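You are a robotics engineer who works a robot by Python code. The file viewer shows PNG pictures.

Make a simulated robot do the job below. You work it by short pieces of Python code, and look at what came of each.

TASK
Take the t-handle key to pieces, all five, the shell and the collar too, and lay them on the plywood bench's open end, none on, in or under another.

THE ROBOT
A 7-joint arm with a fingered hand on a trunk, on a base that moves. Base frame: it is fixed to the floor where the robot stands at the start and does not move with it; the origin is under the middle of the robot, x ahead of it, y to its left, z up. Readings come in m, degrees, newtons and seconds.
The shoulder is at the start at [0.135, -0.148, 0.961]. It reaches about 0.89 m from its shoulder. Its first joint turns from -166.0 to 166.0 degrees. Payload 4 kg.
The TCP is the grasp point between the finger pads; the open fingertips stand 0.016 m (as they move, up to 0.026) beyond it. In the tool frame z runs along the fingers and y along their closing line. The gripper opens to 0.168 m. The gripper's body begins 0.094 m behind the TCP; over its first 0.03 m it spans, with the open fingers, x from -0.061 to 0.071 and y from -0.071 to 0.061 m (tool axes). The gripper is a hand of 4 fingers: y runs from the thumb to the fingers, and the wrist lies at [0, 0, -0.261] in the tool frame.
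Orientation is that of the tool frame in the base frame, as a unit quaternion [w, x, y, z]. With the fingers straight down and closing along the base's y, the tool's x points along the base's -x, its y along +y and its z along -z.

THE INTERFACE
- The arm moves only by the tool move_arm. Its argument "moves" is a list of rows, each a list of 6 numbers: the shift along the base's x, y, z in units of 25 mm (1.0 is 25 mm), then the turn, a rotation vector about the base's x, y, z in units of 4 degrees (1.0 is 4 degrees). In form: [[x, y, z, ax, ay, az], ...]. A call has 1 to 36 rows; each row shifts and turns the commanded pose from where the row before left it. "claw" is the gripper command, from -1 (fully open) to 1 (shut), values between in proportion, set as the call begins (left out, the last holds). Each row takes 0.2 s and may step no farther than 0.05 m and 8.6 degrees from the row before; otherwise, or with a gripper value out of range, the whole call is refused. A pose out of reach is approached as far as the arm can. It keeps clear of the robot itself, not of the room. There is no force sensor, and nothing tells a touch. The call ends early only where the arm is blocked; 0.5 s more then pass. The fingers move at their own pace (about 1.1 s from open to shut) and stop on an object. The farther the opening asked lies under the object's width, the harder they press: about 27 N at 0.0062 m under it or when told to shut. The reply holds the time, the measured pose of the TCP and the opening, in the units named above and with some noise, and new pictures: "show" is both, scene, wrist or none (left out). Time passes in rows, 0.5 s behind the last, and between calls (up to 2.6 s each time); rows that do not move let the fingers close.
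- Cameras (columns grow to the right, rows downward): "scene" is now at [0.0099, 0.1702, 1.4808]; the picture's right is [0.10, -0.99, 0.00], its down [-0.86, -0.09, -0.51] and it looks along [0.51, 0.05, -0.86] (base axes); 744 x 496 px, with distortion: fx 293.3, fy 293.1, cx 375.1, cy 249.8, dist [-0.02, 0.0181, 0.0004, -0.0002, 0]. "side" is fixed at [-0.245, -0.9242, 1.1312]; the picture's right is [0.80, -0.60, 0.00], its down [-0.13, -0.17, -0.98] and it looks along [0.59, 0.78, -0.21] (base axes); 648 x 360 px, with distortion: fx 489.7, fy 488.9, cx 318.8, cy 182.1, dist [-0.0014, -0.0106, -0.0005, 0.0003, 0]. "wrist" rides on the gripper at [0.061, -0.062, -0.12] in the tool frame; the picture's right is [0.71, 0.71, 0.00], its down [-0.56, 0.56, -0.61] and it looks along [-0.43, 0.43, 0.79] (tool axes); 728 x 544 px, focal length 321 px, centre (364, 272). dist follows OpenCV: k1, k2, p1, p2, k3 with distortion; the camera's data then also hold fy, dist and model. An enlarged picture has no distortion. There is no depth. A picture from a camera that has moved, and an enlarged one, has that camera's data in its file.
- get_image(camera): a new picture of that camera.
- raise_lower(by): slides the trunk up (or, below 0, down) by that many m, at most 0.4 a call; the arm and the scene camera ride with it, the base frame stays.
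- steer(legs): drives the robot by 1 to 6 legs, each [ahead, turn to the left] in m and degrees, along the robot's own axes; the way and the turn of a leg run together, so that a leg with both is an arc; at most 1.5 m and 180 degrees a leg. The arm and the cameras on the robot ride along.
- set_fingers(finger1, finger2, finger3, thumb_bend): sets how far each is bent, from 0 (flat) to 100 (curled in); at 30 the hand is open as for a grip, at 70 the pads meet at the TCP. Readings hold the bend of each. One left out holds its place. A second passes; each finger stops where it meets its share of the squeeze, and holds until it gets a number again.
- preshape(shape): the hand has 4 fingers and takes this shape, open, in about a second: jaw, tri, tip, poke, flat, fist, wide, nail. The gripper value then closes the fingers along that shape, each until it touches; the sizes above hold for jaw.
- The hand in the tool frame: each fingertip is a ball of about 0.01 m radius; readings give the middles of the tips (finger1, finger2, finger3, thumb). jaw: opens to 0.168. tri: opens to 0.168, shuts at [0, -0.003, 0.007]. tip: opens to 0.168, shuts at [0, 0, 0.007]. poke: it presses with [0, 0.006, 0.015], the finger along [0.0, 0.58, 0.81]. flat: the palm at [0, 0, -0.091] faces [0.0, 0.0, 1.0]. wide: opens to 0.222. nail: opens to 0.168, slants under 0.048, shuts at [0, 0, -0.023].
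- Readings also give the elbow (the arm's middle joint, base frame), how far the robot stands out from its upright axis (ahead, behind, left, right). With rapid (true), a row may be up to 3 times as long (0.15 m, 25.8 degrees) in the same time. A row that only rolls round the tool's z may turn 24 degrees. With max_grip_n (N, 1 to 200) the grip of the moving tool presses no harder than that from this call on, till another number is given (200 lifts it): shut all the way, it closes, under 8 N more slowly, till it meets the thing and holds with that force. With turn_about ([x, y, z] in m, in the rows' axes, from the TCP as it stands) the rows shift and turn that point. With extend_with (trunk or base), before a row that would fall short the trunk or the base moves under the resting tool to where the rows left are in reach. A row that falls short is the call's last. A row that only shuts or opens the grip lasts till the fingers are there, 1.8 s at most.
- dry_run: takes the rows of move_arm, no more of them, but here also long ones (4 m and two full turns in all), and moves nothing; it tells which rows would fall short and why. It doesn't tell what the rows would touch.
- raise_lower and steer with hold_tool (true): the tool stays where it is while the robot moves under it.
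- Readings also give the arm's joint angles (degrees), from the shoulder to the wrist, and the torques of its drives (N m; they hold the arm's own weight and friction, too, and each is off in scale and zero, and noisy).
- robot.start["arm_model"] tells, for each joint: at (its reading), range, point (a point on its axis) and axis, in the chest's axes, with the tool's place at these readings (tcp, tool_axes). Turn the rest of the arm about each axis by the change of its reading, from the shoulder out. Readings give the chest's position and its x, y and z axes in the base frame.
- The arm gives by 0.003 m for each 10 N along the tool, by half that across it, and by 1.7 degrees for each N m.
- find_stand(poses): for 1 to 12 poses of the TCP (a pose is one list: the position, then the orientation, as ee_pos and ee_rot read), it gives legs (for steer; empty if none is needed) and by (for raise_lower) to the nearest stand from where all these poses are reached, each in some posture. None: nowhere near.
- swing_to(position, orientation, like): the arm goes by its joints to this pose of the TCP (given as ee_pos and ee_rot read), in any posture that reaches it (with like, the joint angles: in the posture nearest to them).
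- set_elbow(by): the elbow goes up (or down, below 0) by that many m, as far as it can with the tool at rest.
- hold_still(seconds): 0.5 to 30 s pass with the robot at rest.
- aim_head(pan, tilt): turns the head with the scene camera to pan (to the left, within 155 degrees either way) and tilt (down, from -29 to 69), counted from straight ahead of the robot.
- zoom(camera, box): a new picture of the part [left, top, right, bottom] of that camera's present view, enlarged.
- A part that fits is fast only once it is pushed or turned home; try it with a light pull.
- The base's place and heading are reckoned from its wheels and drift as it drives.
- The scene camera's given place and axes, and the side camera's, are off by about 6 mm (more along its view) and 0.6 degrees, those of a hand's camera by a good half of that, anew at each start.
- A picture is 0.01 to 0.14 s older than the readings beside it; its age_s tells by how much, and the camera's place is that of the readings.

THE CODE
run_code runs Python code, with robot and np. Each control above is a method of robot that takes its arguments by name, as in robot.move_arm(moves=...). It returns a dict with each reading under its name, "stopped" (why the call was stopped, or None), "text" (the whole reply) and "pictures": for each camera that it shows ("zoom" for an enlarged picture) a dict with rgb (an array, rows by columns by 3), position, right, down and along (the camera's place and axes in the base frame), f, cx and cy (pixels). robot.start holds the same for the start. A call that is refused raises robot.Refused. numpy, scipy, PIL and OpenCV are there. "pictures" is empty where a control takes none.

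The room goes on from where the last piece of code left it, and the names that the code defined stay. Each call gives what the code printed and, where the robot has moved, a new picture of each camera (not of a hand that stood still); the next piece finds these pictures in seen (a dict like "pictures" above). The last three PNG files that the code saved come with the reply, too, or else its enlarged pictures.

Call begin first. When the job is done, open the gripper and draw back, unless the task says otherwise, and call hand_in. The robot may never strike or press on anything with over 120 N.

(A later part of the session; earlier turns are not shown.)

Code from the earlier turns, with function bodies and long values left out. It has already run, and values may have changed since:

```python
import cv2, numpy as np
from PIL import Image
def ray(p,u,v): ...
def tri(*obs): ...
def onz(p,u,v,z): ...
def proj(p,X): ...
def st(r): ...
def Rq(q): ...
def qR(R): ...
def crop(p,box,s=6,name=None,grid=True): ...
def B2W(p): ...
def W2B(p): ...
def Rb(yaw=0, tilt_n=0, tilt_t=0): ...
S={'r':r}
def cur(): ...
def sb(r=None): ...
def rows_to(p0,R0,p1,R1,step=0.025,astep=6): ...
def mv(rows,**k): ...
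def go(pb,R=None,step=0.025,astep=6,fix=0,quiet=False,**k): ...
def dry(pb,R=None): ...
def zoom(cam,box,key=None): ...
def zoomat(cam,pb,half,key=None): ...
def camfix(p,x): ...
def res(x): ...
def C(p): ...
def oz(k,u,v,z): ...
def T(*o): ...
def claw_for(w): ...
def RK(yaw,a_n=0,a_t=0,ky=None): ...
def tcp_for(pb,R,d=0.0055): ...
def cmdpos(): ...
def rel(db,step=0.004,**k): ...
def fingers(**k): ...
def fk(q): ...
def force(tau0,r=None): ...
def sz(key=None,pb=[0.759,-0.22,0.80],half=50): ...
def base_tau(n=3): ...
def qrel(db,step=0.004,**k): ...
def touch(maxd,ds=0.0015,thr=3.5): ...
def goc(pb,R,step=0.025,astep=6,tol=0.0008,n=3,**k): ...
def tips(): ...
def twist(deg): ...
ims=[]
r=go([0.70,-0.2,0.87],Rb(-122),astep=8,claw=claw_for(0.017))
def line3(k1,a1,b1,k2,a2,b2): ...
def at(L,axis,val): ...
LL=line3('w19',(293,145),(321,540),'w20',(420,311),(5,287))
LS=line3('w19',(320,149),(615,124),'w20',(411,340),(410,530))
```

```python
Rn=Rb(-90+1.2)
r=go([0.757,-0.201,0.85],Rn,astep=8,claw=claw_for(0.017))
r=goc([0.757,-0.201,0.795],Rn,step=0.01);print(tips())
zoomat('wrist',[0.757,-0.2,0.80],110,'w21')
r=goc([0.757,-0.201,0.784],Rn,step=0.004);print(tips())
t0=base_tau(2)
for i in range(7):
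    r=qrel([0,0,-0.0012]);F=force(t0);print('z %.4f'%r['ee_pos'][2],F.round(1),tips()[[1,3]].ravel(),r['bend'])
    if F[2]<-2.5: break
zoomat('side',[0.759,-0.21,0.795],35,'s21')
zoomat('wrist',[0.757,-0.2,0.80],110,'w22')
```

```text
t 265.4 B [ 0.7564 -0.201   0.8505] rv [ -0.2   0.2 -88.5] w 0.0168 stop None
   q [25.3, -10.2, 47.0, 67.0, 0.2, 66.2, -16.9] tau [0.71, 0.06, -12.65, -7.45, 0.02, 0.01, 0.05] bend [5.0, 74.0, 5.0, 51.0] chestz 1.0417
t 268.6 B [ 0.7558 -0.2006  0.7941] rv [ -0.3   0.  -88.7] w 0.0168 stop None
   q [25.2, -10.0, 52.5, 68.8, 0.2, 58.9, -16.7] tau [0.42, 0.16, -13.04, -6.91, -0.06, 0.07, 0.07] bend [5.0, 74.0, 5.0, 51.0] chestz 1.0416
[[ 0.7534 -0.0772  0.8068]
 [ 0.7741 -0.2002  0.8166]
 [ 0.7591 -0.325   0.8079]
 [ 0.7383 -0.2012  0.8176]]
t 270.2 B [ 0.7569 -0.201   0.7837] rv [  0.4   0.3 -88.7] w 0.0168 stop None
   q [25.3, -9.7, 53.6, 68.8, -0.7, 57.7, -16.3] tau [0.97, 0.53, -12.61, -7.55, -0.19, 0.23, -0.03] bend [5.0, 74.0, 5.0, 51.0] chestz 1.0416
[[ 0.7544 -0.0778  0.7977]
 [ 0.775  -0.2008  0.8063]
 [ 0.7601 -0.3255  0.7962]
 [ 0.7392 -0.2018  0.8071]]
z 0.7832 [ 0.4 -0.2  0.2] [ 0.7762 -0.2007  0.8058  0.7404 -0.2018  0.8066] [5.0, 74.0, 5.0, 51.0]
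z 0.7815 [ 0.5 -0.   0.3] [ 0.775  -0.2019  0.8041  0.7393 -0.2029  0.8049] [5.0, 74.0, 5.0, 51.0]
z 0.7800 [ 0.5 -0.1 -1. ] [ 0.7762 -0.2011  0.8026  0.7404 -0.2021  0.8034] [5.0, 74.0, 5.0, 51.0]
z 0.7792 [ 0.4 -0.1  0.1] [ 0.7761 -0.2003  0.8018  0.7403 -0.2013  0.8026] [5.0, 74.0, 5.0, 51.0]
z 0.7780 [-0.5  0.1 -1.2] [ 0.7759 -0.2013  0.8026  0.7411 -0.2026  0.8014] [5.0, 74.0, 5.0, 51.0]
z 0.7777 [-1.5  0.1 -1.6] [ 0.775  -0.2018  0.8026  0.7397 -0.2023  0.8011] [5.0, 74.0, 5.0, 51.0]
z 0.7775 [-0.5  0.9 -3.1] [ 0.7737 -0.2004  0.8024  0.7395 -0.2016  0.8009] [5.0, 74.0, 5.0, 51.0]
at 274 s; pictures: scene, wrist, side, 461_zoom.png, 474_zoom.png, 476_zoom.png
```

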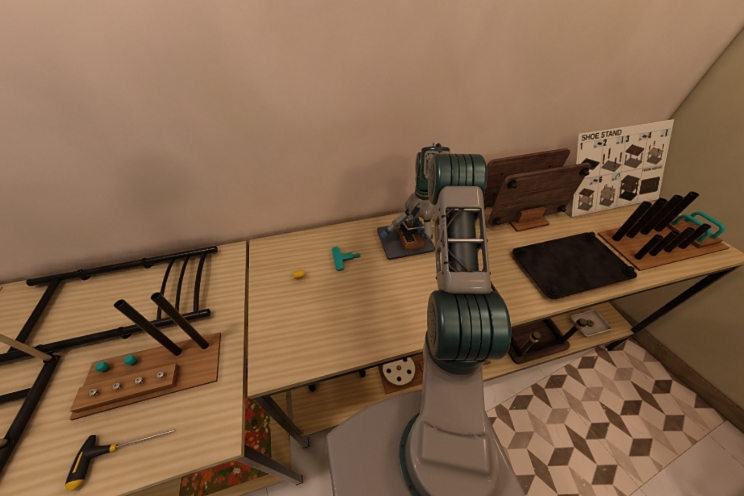

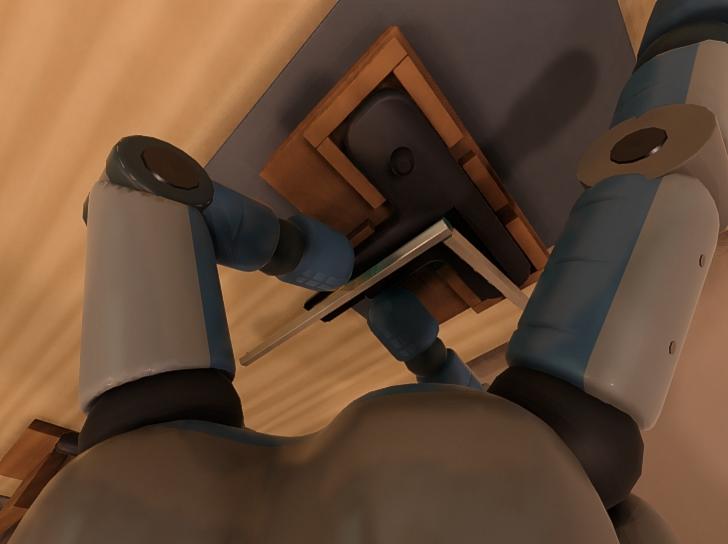

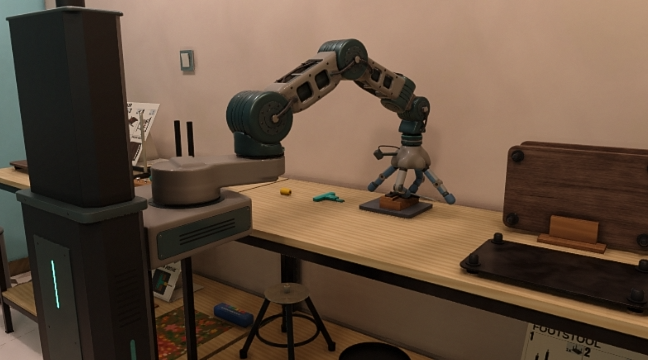

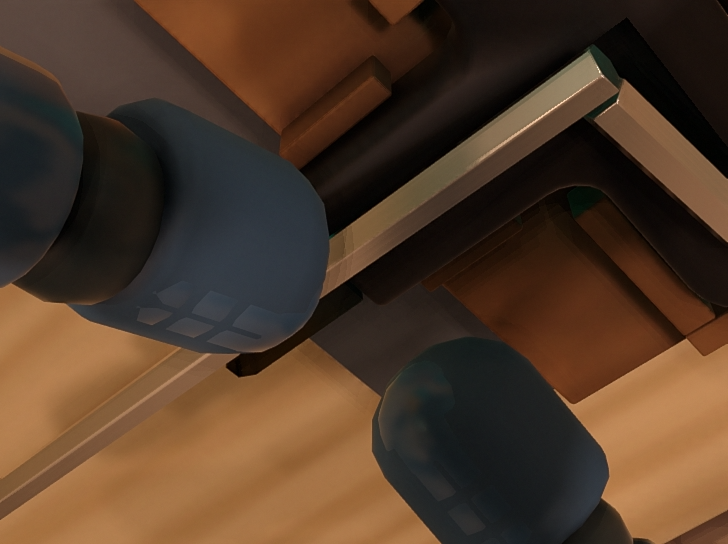

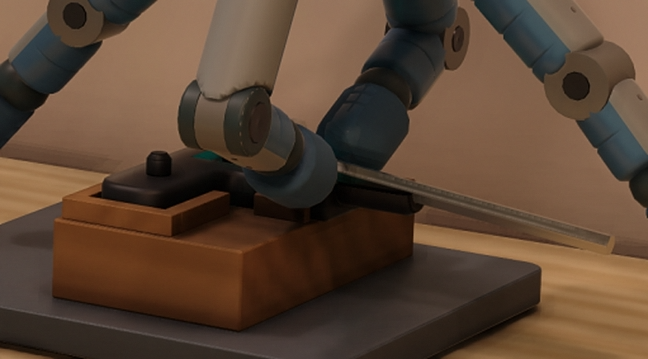

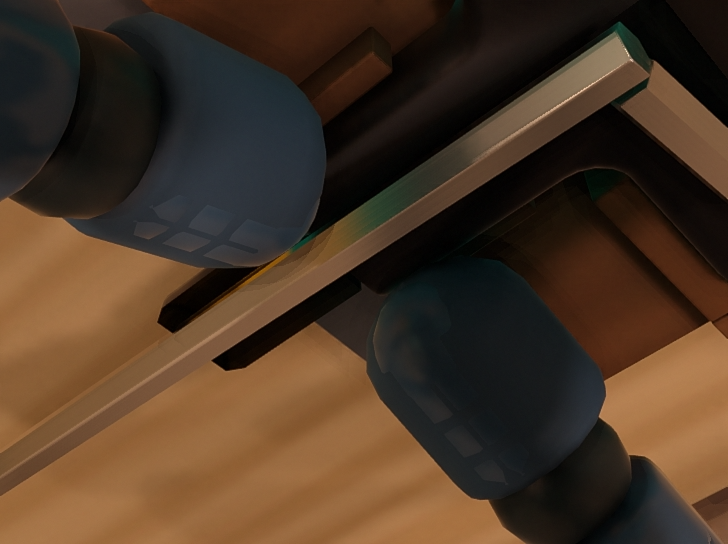

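```python
r=mv([[0]*6]*3,claw=1,max_grip_n=5);sb();print(tips(),r['fingertips'])
zoomat('wrist',[0.757,-0.2,0.80],110,'w22')
rel([0,0,0.007],step=0.002);print(tips())
zoomat('side',[0.759,-0.21,0.795],35,'s21')
zoomat('wrist',[0.757,-0.2,0.805],110,'w22')
```

```text
t 275.8 B [ 0.7564 -0.201   0.7765] rv [  0.4   0.3 -88.8] w 0.0056 stop None
   q [25.2, -9.6, 54.5, 69.0, -0.7, 56.6, -16.2] tau [0.69, -0.06, -13.51, -7.87, -0.38, -0.84, 0.01] bend [11.0, 79.0, 12.0, 55.0] chestz 1.0416
[[ 0.7543 -0.0847  0.7851]
 [ 0.7641 -0.201   0.8026]
 [ 0.7585 -0.3179  0.7827]
 [ 0.7419 -0.201   0.8008]] [[0.1164, 0.0004, -0.0076], [0.0001, 0.0078, -0.0261], [-0.1169, -0.0003, -0.0072], [0.0005, -0.0144, -0.0243]]
t 277.1 B [ 0.759  -0.2     0.7826] rv [  0.4   0.2 -88.8] w 0.0016 stop None
   q [25.2, -9.5, 54.0, 68.6, -0.7, 57.4, -16.3] tau [0.36, -0.06, -12.8, -7.47, -0.17, 0.21, 0.05] bend [23.0, 80.0, 23.0, 56.0] chestz 1.0416
[[ 0.7577 -0.0966  0.7816]
 [ 0.7647 -0.2002  0.8085]
 [ 0.7608 -0.3033  0.78  ]
 [ 0.7479 -0.2008  0.8071]]
at 277 s; pictures: scene, wrist, side, 480_zoom.png, 483_zoom.png, 485_zoom.png
```

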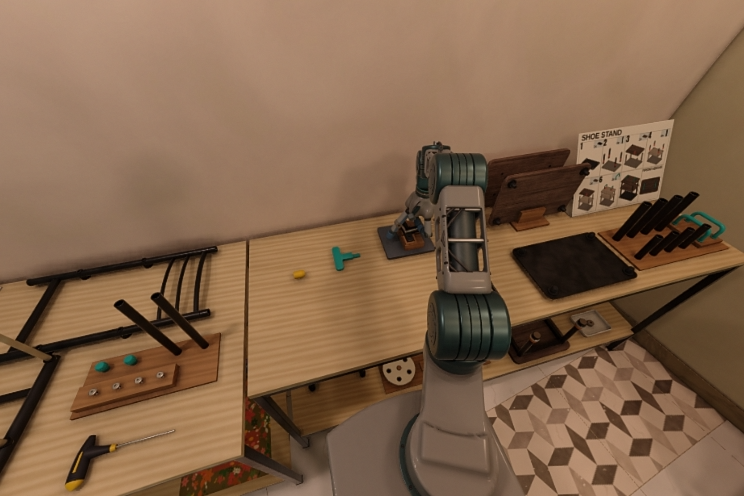

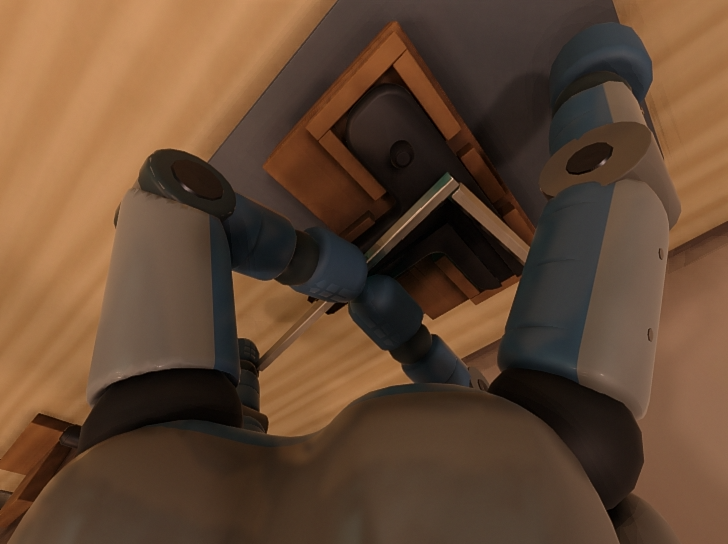

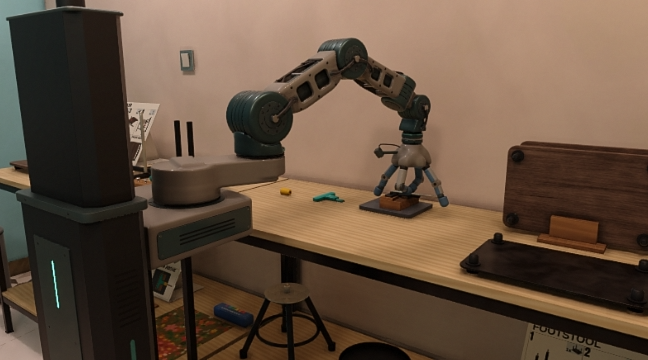

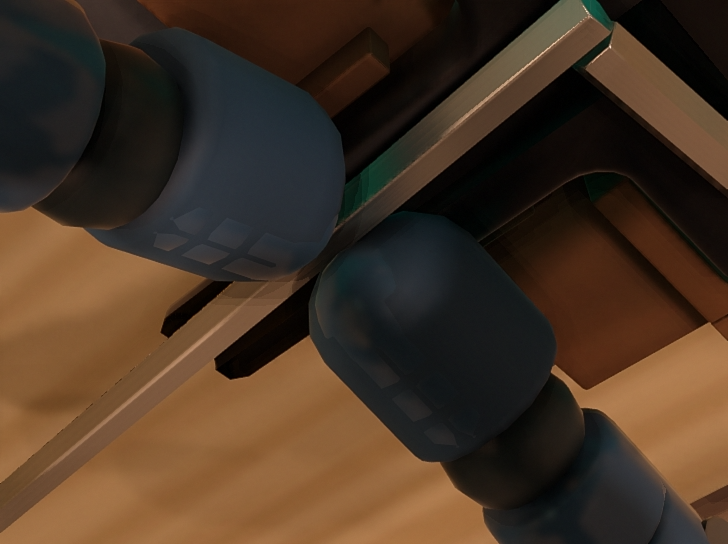

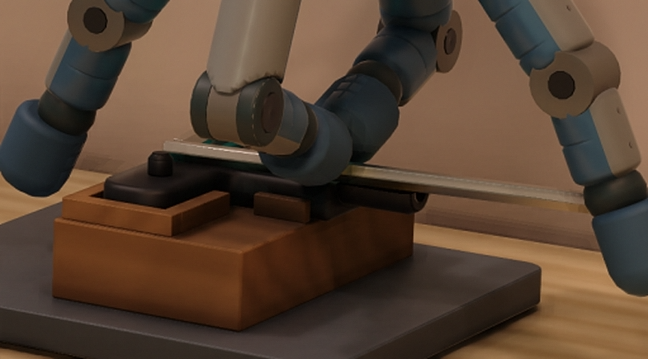

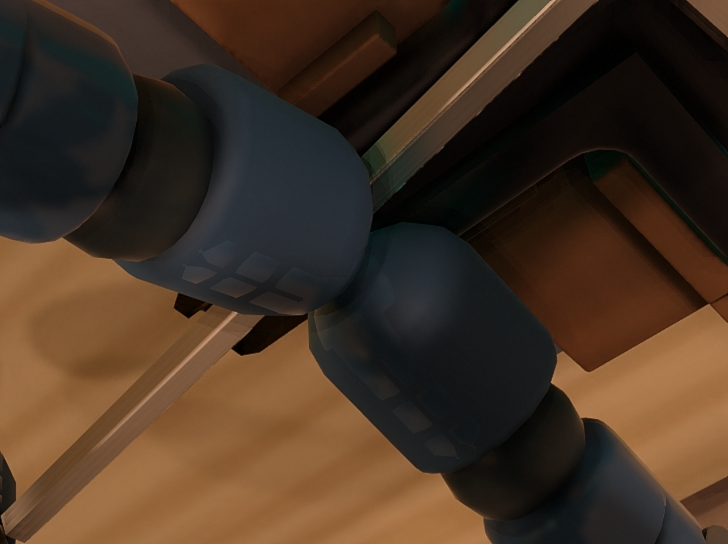

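```python
fingers(finger1=0,finger3=0);print(tips())
zoomat('side',[0.759,-0.21,0.795],35,'s21')
rel([0,0,0.006],step=0.002);print(tips())
zoomat('side',[0.759,-0.21,0.795],35,'s21')
zoomat('wrist',[0.757,-0.2,0.81],170,'w22')
```

```text
t 278.4 B [ 0.7588 -0.2     0.7826] rv [  0.4   0.2 -88.8] w 0.1 stop None
   q [25.2, -9.5, 54.0, 68.6, -0.8, 57.4, -16.3] tau [0.74, 0.21, -12.83, -7.31, -0.1, 0.11, 0.02] bend [15.0, 80.0, 13.0, 57.0] chestz 1.0416
   [[0.1125, -0.0003, -0.0025], [0.0002, 0.0067, -0.0253], [-0.1155, -0.0004, -0.0048], [0.0004, -0.011, -0.0238]]
[[ 0.7562 -0.0875  0.7859]
 [ 0.7655 -0.1998  0.8079]
 [ 0.7609 -0.3155  0.7866]
 [ 0.7478 -0.1999  0.8064]]
t 279.5 B [ 0.7569 -0.2017  0.7884] rv [  0.4   0.2 -88.8] w 0.1027 stop None
   q [25.3, -9.6, 53.0, 69.2, -0.8, 57.9, -16.3] tau [0.94, 0.32, -12.4, -7.5, -0.19, 0.11, 0.01] bend [13.0, 80.0, 4.0, 57.0] chestz 1.0416
[[ 0.7541 -0.0862  0.7952]
 [ 0.7635 -0.2015  0.8137]
 [ 0.7594 -0.3266  0.8014]
 [ 0.7458 -0.2017  0.8122]]
at 279 s; pictures: scene, wrist, side, 489_zoom.png, 492_zoom.png, 494_zoom.png
```

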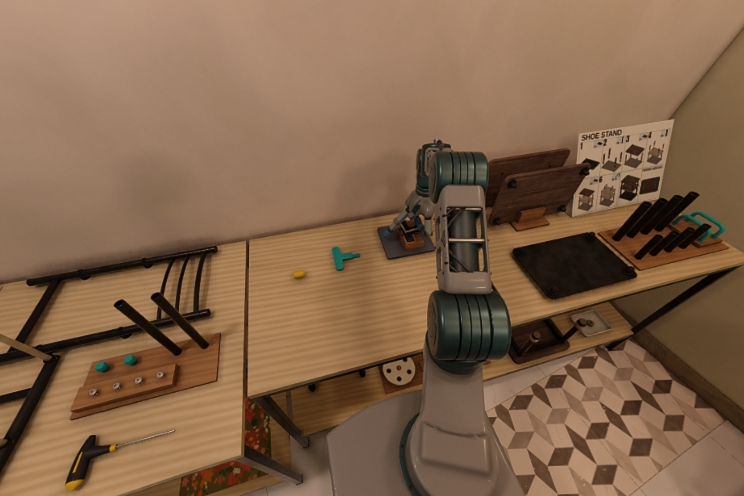

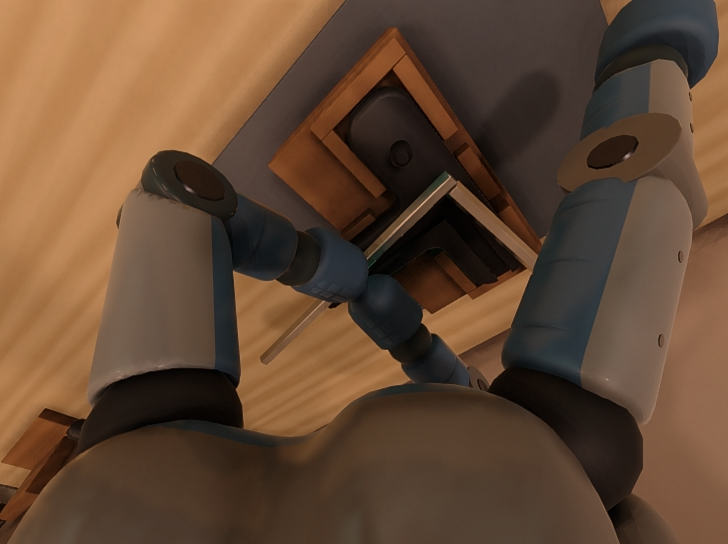

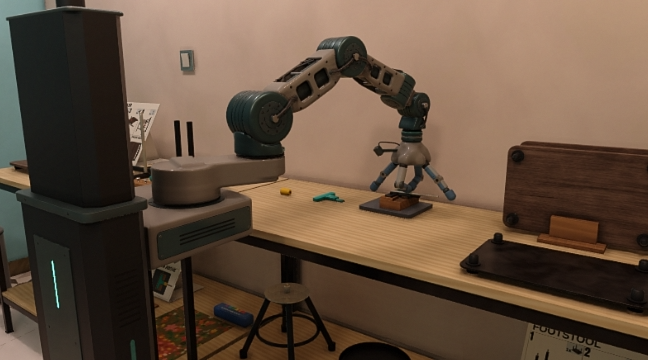

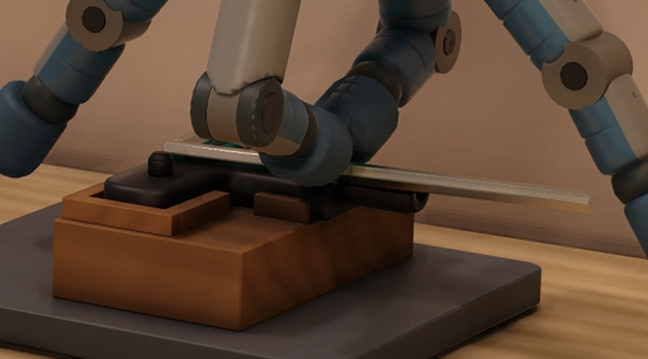

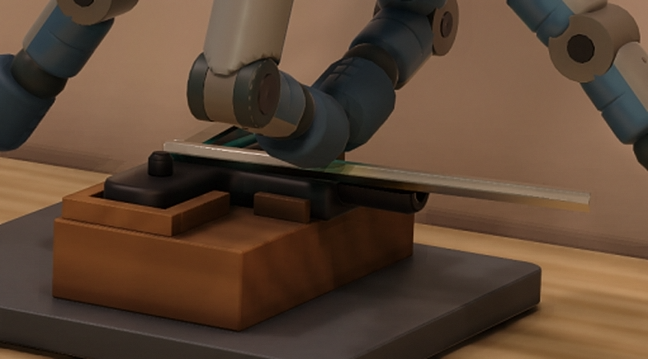

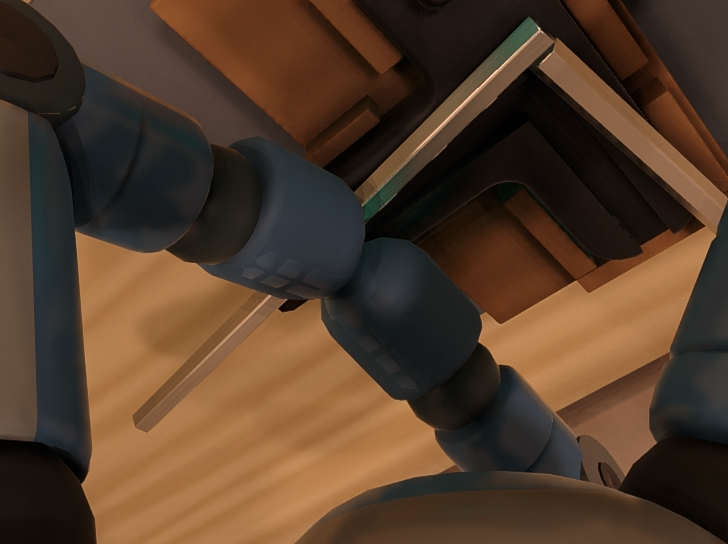

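```python
rel([0,0,0.05],step=0.01)
zoomat('side',[0.759,-0.21,0.79],40,'s23')
r=robot.preshape(shape='jaw');S['r']=r
r=go([0.765,-0.2,0.84],Rb(-135),astep=8)
zoomat('wrist',[0.77,-0.19,0.79],160,'w23')
r=go([0.75,-0.19,0.83],Rb(-45),astep=8)
zoomat('wrist',[0.76,-0.20,0.79],160,'w24')
```

```text
t 281.0 B [ 0.758  -0.2018  0.8377] rv [  0.4   0.2 -88.8] w 0.1072 stop None
   q [24.9, -9.0, 48.1, 67.4, -0.9, 64.5, -16.2] tau [0.4, 0.35, -12.44, -8.03, -0.16, 0.25, 0.02] bend [8.0, 80.0, 1.0, 57.0] chestz 1.0416
t 283.6 B [ 0.7651 -0.1991  0.841 ] rv [  -0.    -0.1 -135.4] w 0.1674 stop None
   q [20.8, -4.6, 49.2, 64.7, 0.2, 66.1, 28.9] tau [0.91, 0.43, -12.91, -7.33, -0.01, -0.08, -0.05] bend [30.0, 30.0, 30.0, 30.0] chestz 1.0405
t 286.3 B [ 0.7509 -0.1901  0.8301] rv [  0.2  -0.1 -44.6] w 0.1674 stop None
   q [30.5, -17.9, 47.1, 70.8, -0.3, 62.0, -57.8] tau [0.53, 0.25, -12.28, -7.88, -0.11, 0.21, 0.08] bend [30.0, 30.0, 30.0, 30.0] chestz 1.0405
at 286 s; pictures: scene, wrist, side, 498_zoom.png, 502_zoom.png, 505_zoom.png
```

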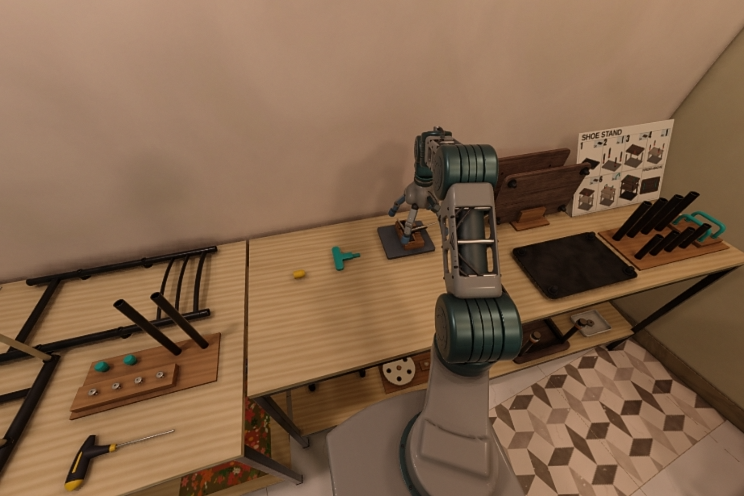

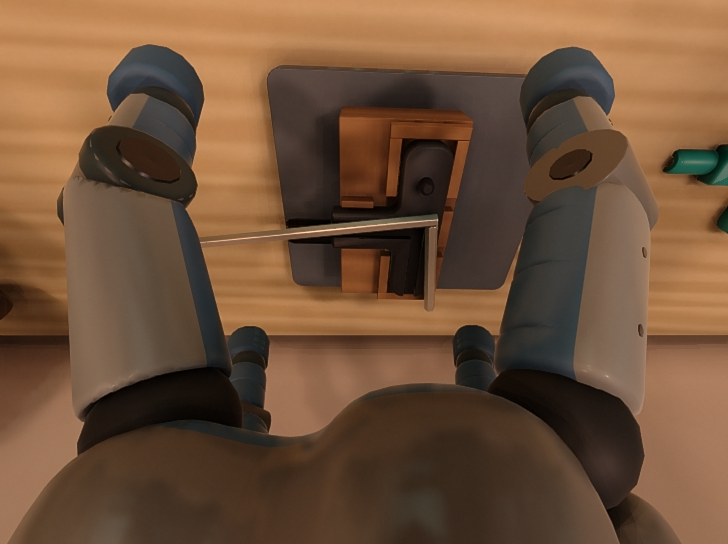

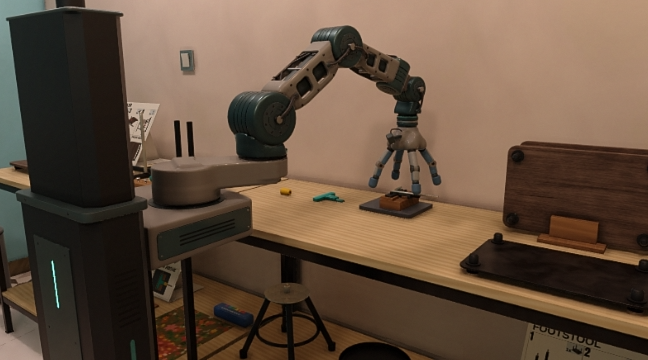

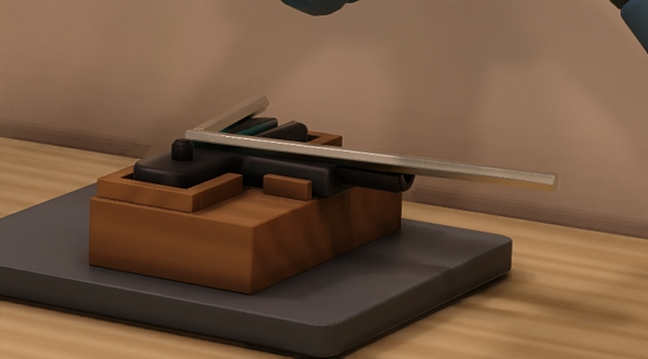

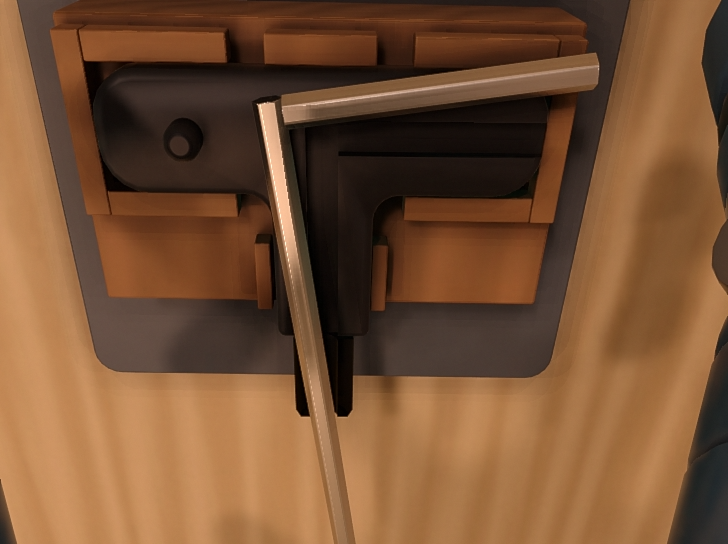

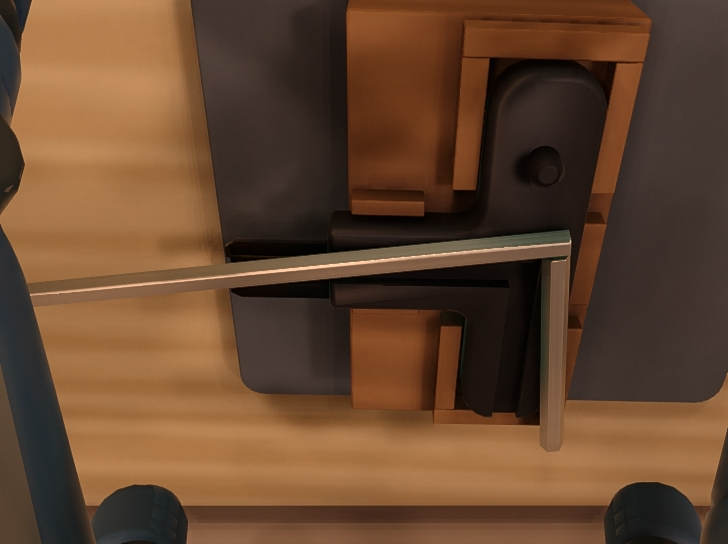

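```python
LL=line3('w23',(268,110),(344,540),'w24',(560,243),(35,294))
LS=line3('w23',(290,108),(590,71),'w24',(553,270),(551,440))
print(LL[2],LS[2])
for t in [-0.15,-0.18,-0.2,-0.21,-0.233,-0.25,-0.28]: print(at(LL,1,t))
for n in [0.76,0.78,0.80,0.815]: print(at(LS,0,n))
print(T(('w23',266,100),('w24',570,243)),T(('w23',597,70),('w24',551,447)))
def bright(p,g=0.5):
    return (255*(p['rgb']/255.)**g).astype(np.uint8)
a=zoomat('wrist',[0.731,-0.158,0.795],30,'p1')
r=go([0.74,-0.16,0.825],Rb(-135),astep=8)
b=zoomat('wrist',[0.731,-0.158,0.795],30,'p2')
Image.fromarray(np.hstack([bright(a),bright(b)])).save('peg.png')
```

```text
[ 0.1193 -0.9929 -0.0034] [0.9918 0.1198 0.0455]
[ 0.7496 -0.15    0.7935]
[ 0.7532 -0.18    0.7934]
[ 0.7556 -0.2     0.7933]
[ 0.7568 -0.21    0.7933]
[ 0.7596 -0.233   0.7932]
[ 0.7617 -0.25    0.7932]
[ 0.7653 -0.28    0.7931]
[ 0.76   -0.1521  0.792 ]
[ 0.78   -0.1497  0.7929]
[ 0.8    -0.1472  0.7938]
[ 0.815  -0.1454  0.7945]
(array([ 0.7496, -0.1502,  0.7945]), array([0.0004, 0.0004])) (array([ 0.8178, -0.1451,  0.7941]), array([0.0001, 0.0001]))
t 289.1 B [ 0.7388 -0.1605  0.826 ] rv [   0.     0.  -135.4] w 0.1674 stop None
   q [20.6, -7.9, 42.1, 80.7, 0.0, 57.2, 32.7] tau [0.68, 0.13, -11.59, -7.41, -0.28, 0.05, -0.01] bend [30.0, 30.0, 30.0, 30.0] chestz 1.0407
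at 289 s; pictures: scene, wrist, side, peg.png
```

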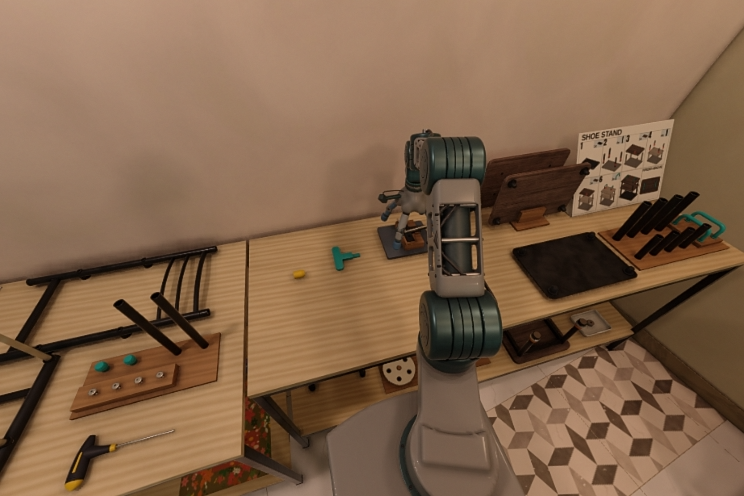

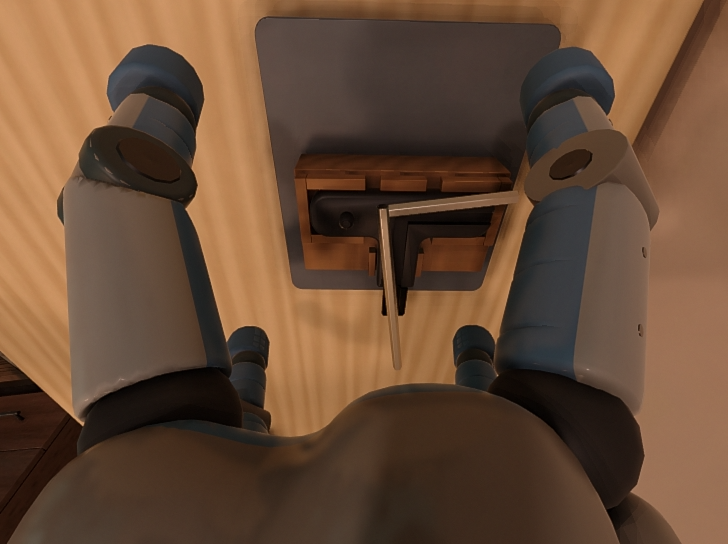

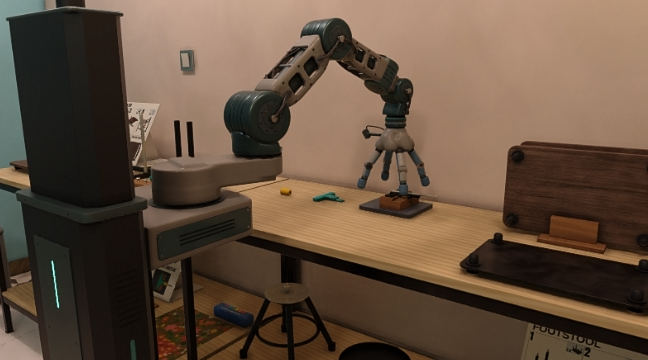

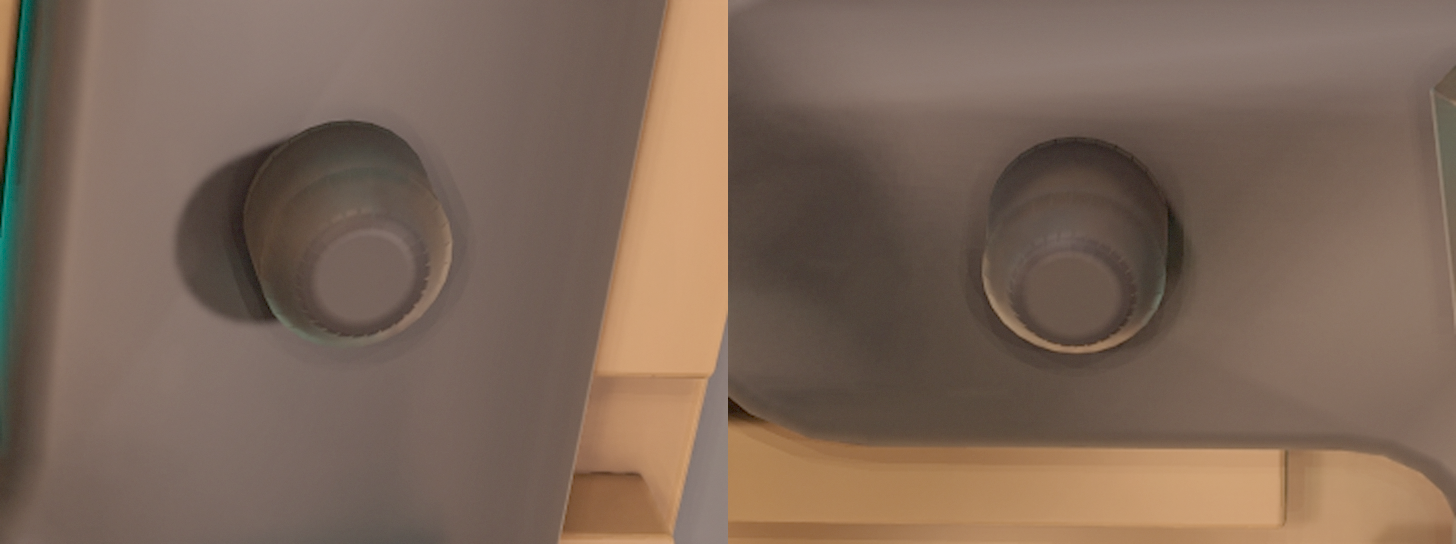

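```python
Rl=RK(-90,7,0,ky=6.8)
r=go([0.755,-0.235,0.86],Rl,astep=8)
r=robot.preshape(shape='tip');S['r']=r
def gap(): f=np.array(S['r']['fingertips']);return round(f[1,1]-f[3,1],4),f[[1,3],2],S['r']['bend']
r=mv([[0]*6]*3,claw=claw_for(0.022),max_grip_n=7);print(gap())
r=mv([[0]*6]*8,claw=1);print('shut 7N',gap())
r=mv([[0]*6]*6,claw=claw_for(0.022));print(gap())
r=mv([[0]*6]*8,claw=claw_for(0.001));print('1mm',gap())
r=mv([[0]*6]*6,claw=claw_for(0.022));print(gap())
r=robot.set_fingers(finger1=0,finger3=0,finger2=74,thumb_bend=74);S['r']=r;print('set',gap())
r=robot.hold_still(seconds=1.5);S['r']=r;print('set',gap())
r=mv([[0]*6]*6,claw=claw_for(0.022));print(gap())
```

```text
t 291.1 B [ 0.755  -0.2335  0.8592] rv [  5.1   5.9 -83.1] w 0.1674 stop None
   q [27.5, -2.1, 56.1, 49.3, -27.4, 77.0, -5.6] tau [1.05, 0.08, -13.22, -7.5, -0.35, 0.04, 0.02] bend [30.0, 30.0, 30.0, 30.0] chestz 1.0407
(np.float64(0.0403), array([0.0058, 0.0055]), [4.0, 65.0, 5.0, 64.0])
shut 7N (np.float64(0.0146), array([0.0061, 0.0059]), [27.0, 71.0, 27.0, 70.0])
(np.float64(0.0406), array([0.0066, 0.0059]), [4.0, 65.0, 5.0, 65.0])
1mm (np.float64(0.0129), array([0.0068, 0.0053]), [20.0, 71.0, 27.0, 70.0])
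(np.float64(0.0403), array([0.0072, 0.0069]), [5.0, 65.0, 5.0, 65.0])
set (np.float64(0.0191), array([0.0046, 0.005 ]), [6.0, 69.0, 0.0, 73.0])
set (np.float64(0.0149), array([0.0051, 0.0048]), [6.0, 70.0, 3.0, 73.0])
(np.float64(0.0405), array([0.0078, 0.0073]), [4.0, 65.0, 4.0, 65.0])
at 309 s; pictures: scene, wrist, side
```

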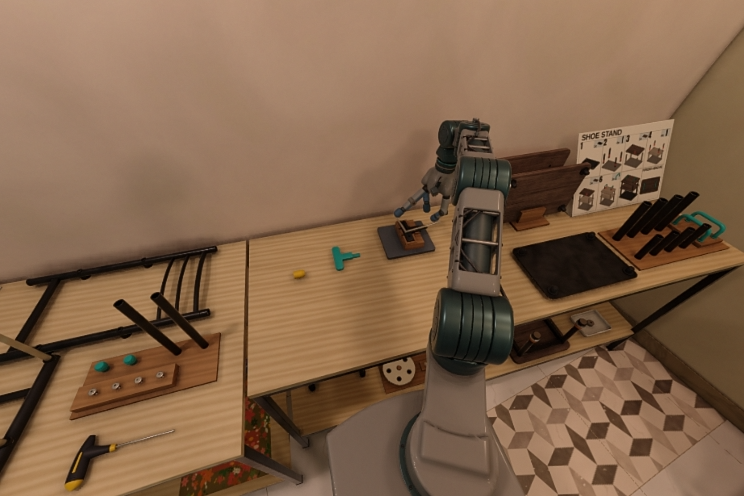

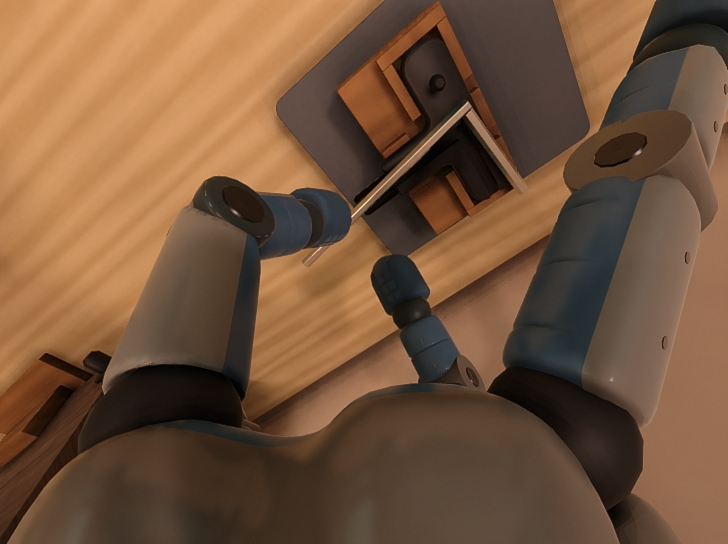

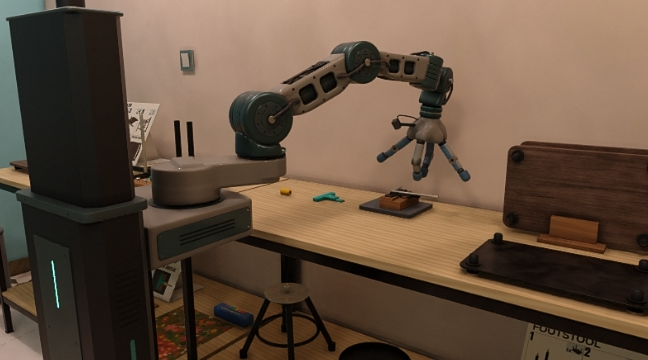

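```python
print(S['r']['fingertips'])
Rl=RK(-90,0,0,ky=6.8)
PP=np.array([0.7615,-0.249,0.7938])
r=goc(PP+[0,0,0.03],Rl,step=0.01)
r=goc(PP+[0,0,0.0058],Rl,step=0.006,tol=0.0006,n=4);print(tips())
zoomat('side',[0.759,-0.24,0.795],35,'s25')
zoomat('wrist',PP,110,'w25')
print(proj(C('w25'),B2W(PP)),proj(C('w25'),B2W(at(LL,1,-0.28))),proj(C('w25'),B2W(at(LL,1,-0.2))))
```

```text
[[0.1237, -0.0002, -0.0138], [-0.0004, 0.0196, 0.0078], [-0.1237, -0.0005, -0.0126], [-0.0004, -0.0209, 0.0073]]
t 310.1 B [ 0.7611 -0.249   0.8237] rv [ -0.5  -0.1 -83.1] w 0.0223 stop None
   q [31.3, -13.1, 55.4, 57.1, 1.0, 67.7, -26.0] tau [1.13, 0.1, -13.45, -7.37, 0.05, -0.05, -0.02] bend [4.0, 65.0, 4.0, 65.0] chestz 1.0407
t 313.7 B [ 0.763  -0.2492  0.8004] rv [ -0.3  -0.6 -83.4] w 0.0223 stop None
   q [33.7, -16.4, 57.9, 57.3, 0.9, 64.5, -25.0] tau [0.38, 0.58, -13.38, -7.72, -0.2, 0.06, 0.06] bend [4.0, 65.0, 4.0, 65.0] chestz 1.041
[[ 0.7484 -0.1262  0.8129]
 [ 0.7825 -0.2474  0.7926]
 [ 0.7767 -0.372   0.8143]
 [ 0.7423 -0.252   0.7931]]
[358.927  268.2654] [217.2046 382.3946] [645.1908  30.9424]
at 314 s; pictures: scene, wrist, side, 532_zoom.png, 534_zoom.png
```

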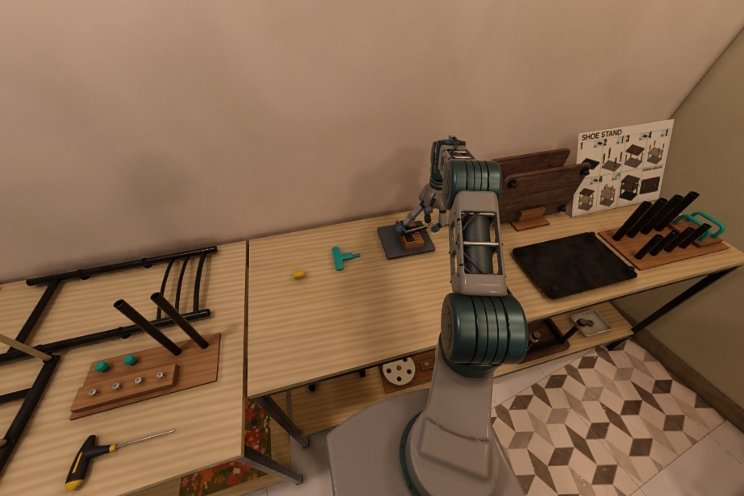

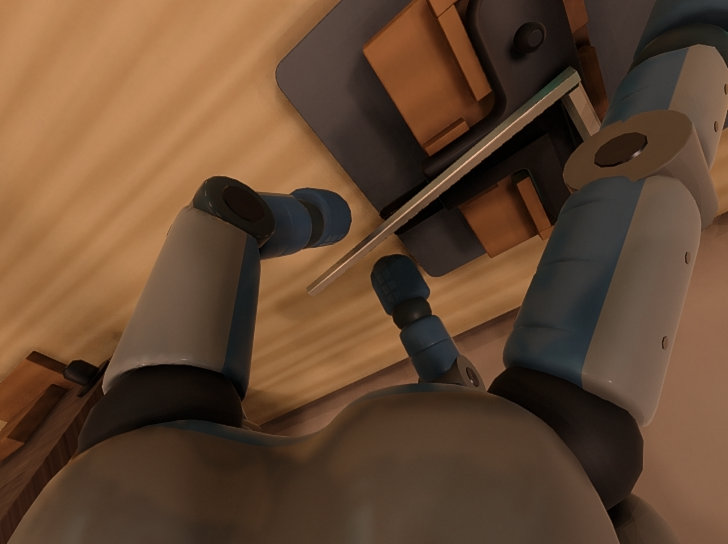

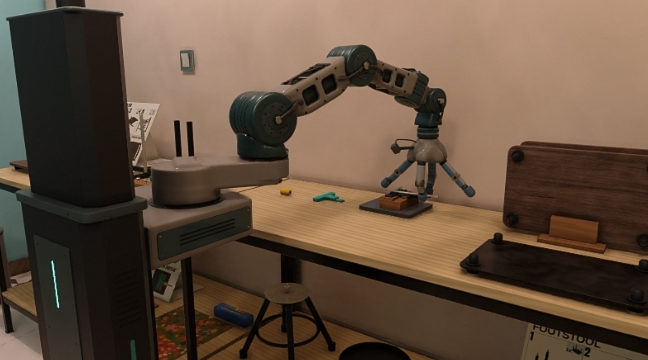

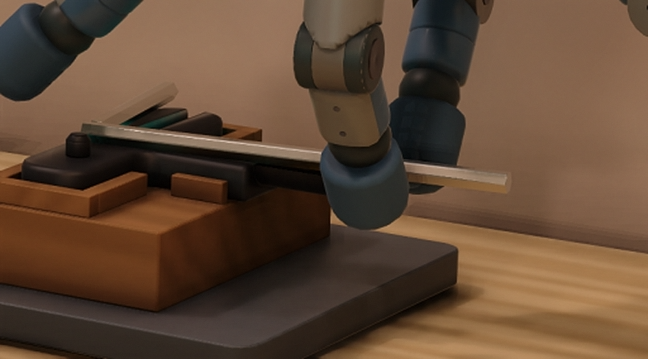

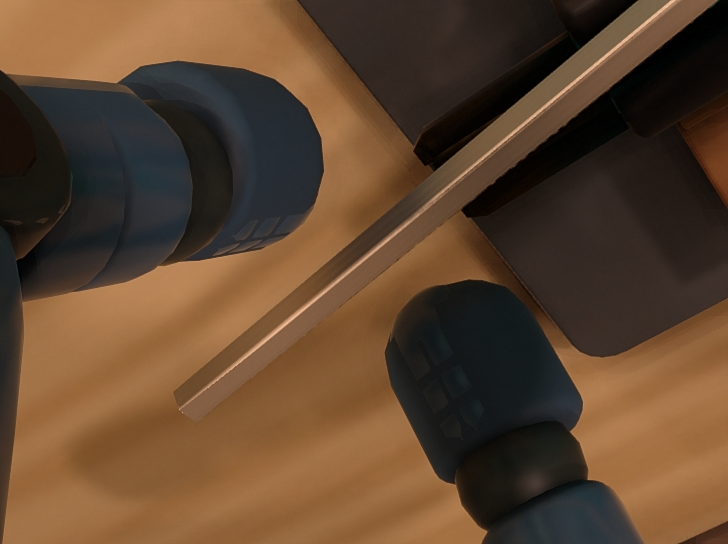

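```python
rel([-0.0008,0,-0.0009])
r=robot.set_fingers(finger1=0,finger3=0,finger2=74,thumb_bend=74);S['r']=r
r=robot.hold_still(seconds=1.5);S['r']=r;sb();print(gap(),tips())
zoomat('wrist',PP,110,'w25')
rel([0,0.0003,0.005],step=0.0015);print(gap())
zoomat('side',[0.759,-0.22,0.795],40,'s25')
zoomat('wrist',PP+[0,0,0.005],110,'w25')
```

```text
t 314.0 B [ 0.7599 -0.2489  0.7996] rv [ -0.3  -0.6 -83.2] w 0.0223 stop None
   q [33.8, -16.5, 57.8, 57.8, 0.9, 64.2, -24.9] tau [1.2, 0.0, -13.68, -7.31, -0.14, -0.03, 0.07] bend [4.0, 65.0, 4.0, 65.0] chestz 1.041
t 316.8 B [ 0.7599 -0.2489  0.7996] rv [ -0.3  -0.6 -83.2] w 0.1133 stop None
   q [33.8, -16.5, 57.8, 57.8, 0.9, 64.1, -24.9] tau [0.85, 0.25, -13.49, -7.7, -0.1, 0.06, 0.03] bend [0.0, 69.0, 2.0, 69.0] chestz 1.041
(np.float64(0.0211), array([0.0048, 0.0048]), [0.0, 69.0, 2.0, 69.0]) [[ 0.7445 -0.1231  0.8137]
 [ 0.7729 -0.2471  0.7948]
 [ 0.7744 -0.3737  0.8155]
 [ 0.752  -0.2499  0.7948]]
t 318.0 B [ 0.7619 -0.248   0.8039] rv [ -0.3  -0.6 -83.2] w 0.1133 stop None
   q [33.8, -16.4, 57.2, 57.7, 0.9, 64.7, -25.0] tau [0.46, 0.72, -13.21, -8.03, 0.03, 0.19, -0.03] bend [0.0, 69.0, 2.0, 69.0] chestz 1.041
(np.float64(0.0211), array([0.0048, 0.0048]), [0.0, 69.0, 2.0, 69.0])
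at 318 s; pictures: scene, wrist, side, 540_zoom.png, 543_zoom.png, 545_zoom.png
```

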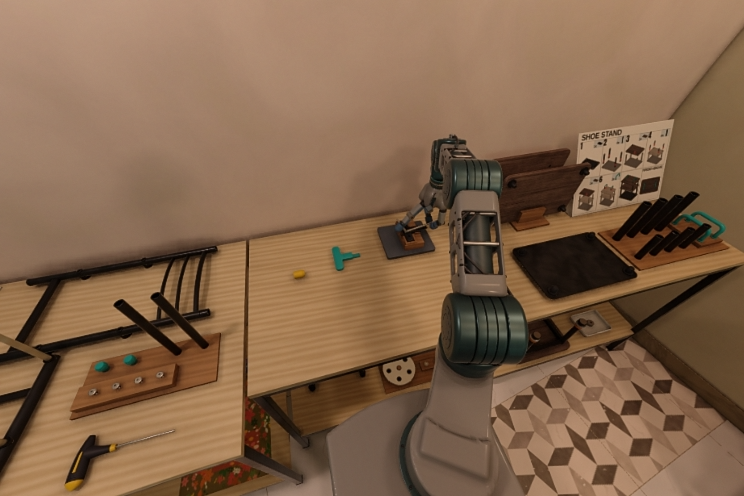

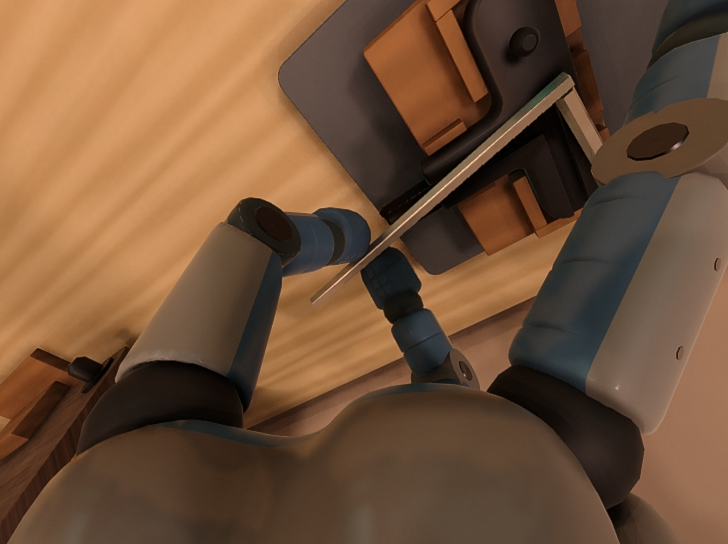

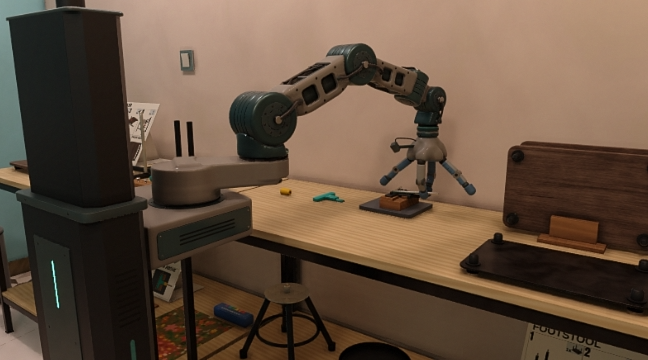

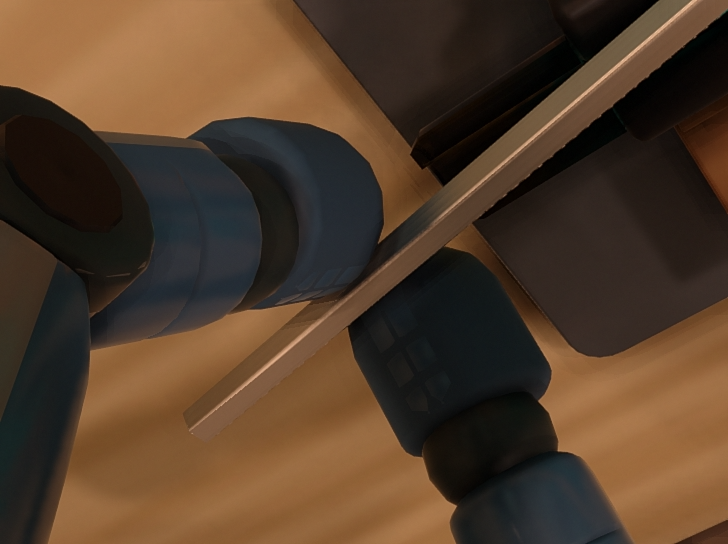

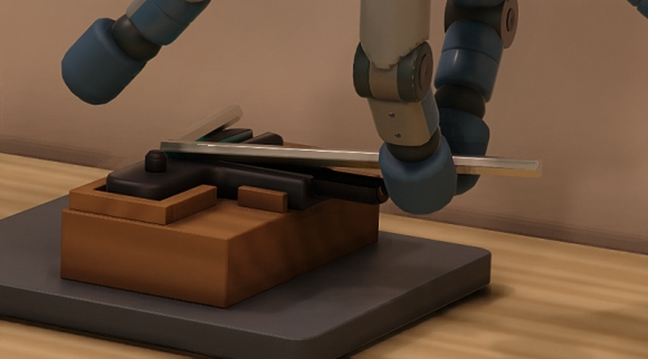

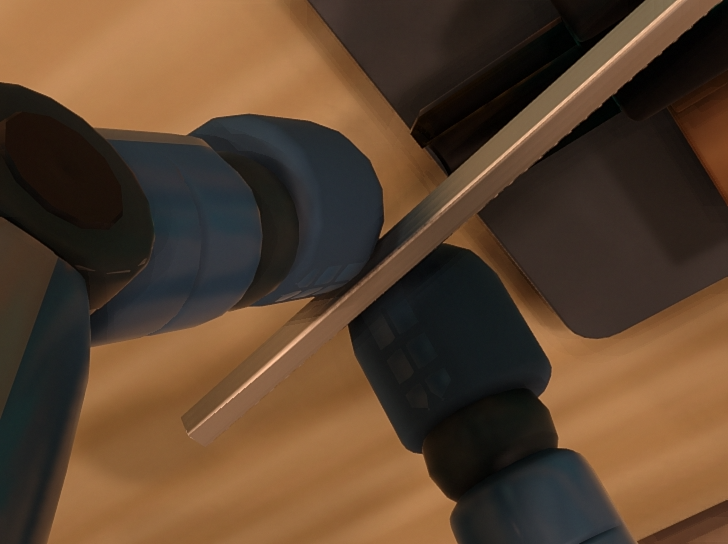

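```python
U=np.array([-0.119,0.993,0]);RAD=0.096
def arcp(a): a=np.radians(a);return U*(1-np.cos(a))*(RAD-0.004)+np.array([0,0,RAD*np.sin(a)])
def arc(a0,a1,da=2.5,f=None):
    f=f or arcp
    A=np.linspace(a0,a1,int(np.ceil(abs(a1-a0)/da))+1)
    rows=[list(map(float,np.r_[B2W(f(b)-f(a))/0.025,0,0,0])) for a,b in zip(A[:-1],A[1:])]
    r=mv(rows);sb();print(gap());return r
arc(3,30)
zoomat('side',[0.759,-0.21,0.82],50,'s25')
zoomat('wrist',W2B(cur()[0])-[0,0,0.005],130,'w25')
```

```text
t 320.5 B [ 0.7601 -0.2359  0.8464] rv [ -0.3  -0.6 -83.2] w 0.1128 stop None
   q [33.0, -16.8, 51.9, 58.8, 1.1, 69.0, -24.1] tau [0.44, 0.33, -12.83, -7.94, 0.02, 0.16, 0.0] bend [0.0, 71.0, 2.0, 74.0] chestz 1.041
(np.float64(0.0126), array([0.0029, 0.0035]), [0.0, 71.0, 2.0, 74.0])
at 321 s; pictures: scene, wrist, side, 549_zoom.png, 551_zoom.png
```

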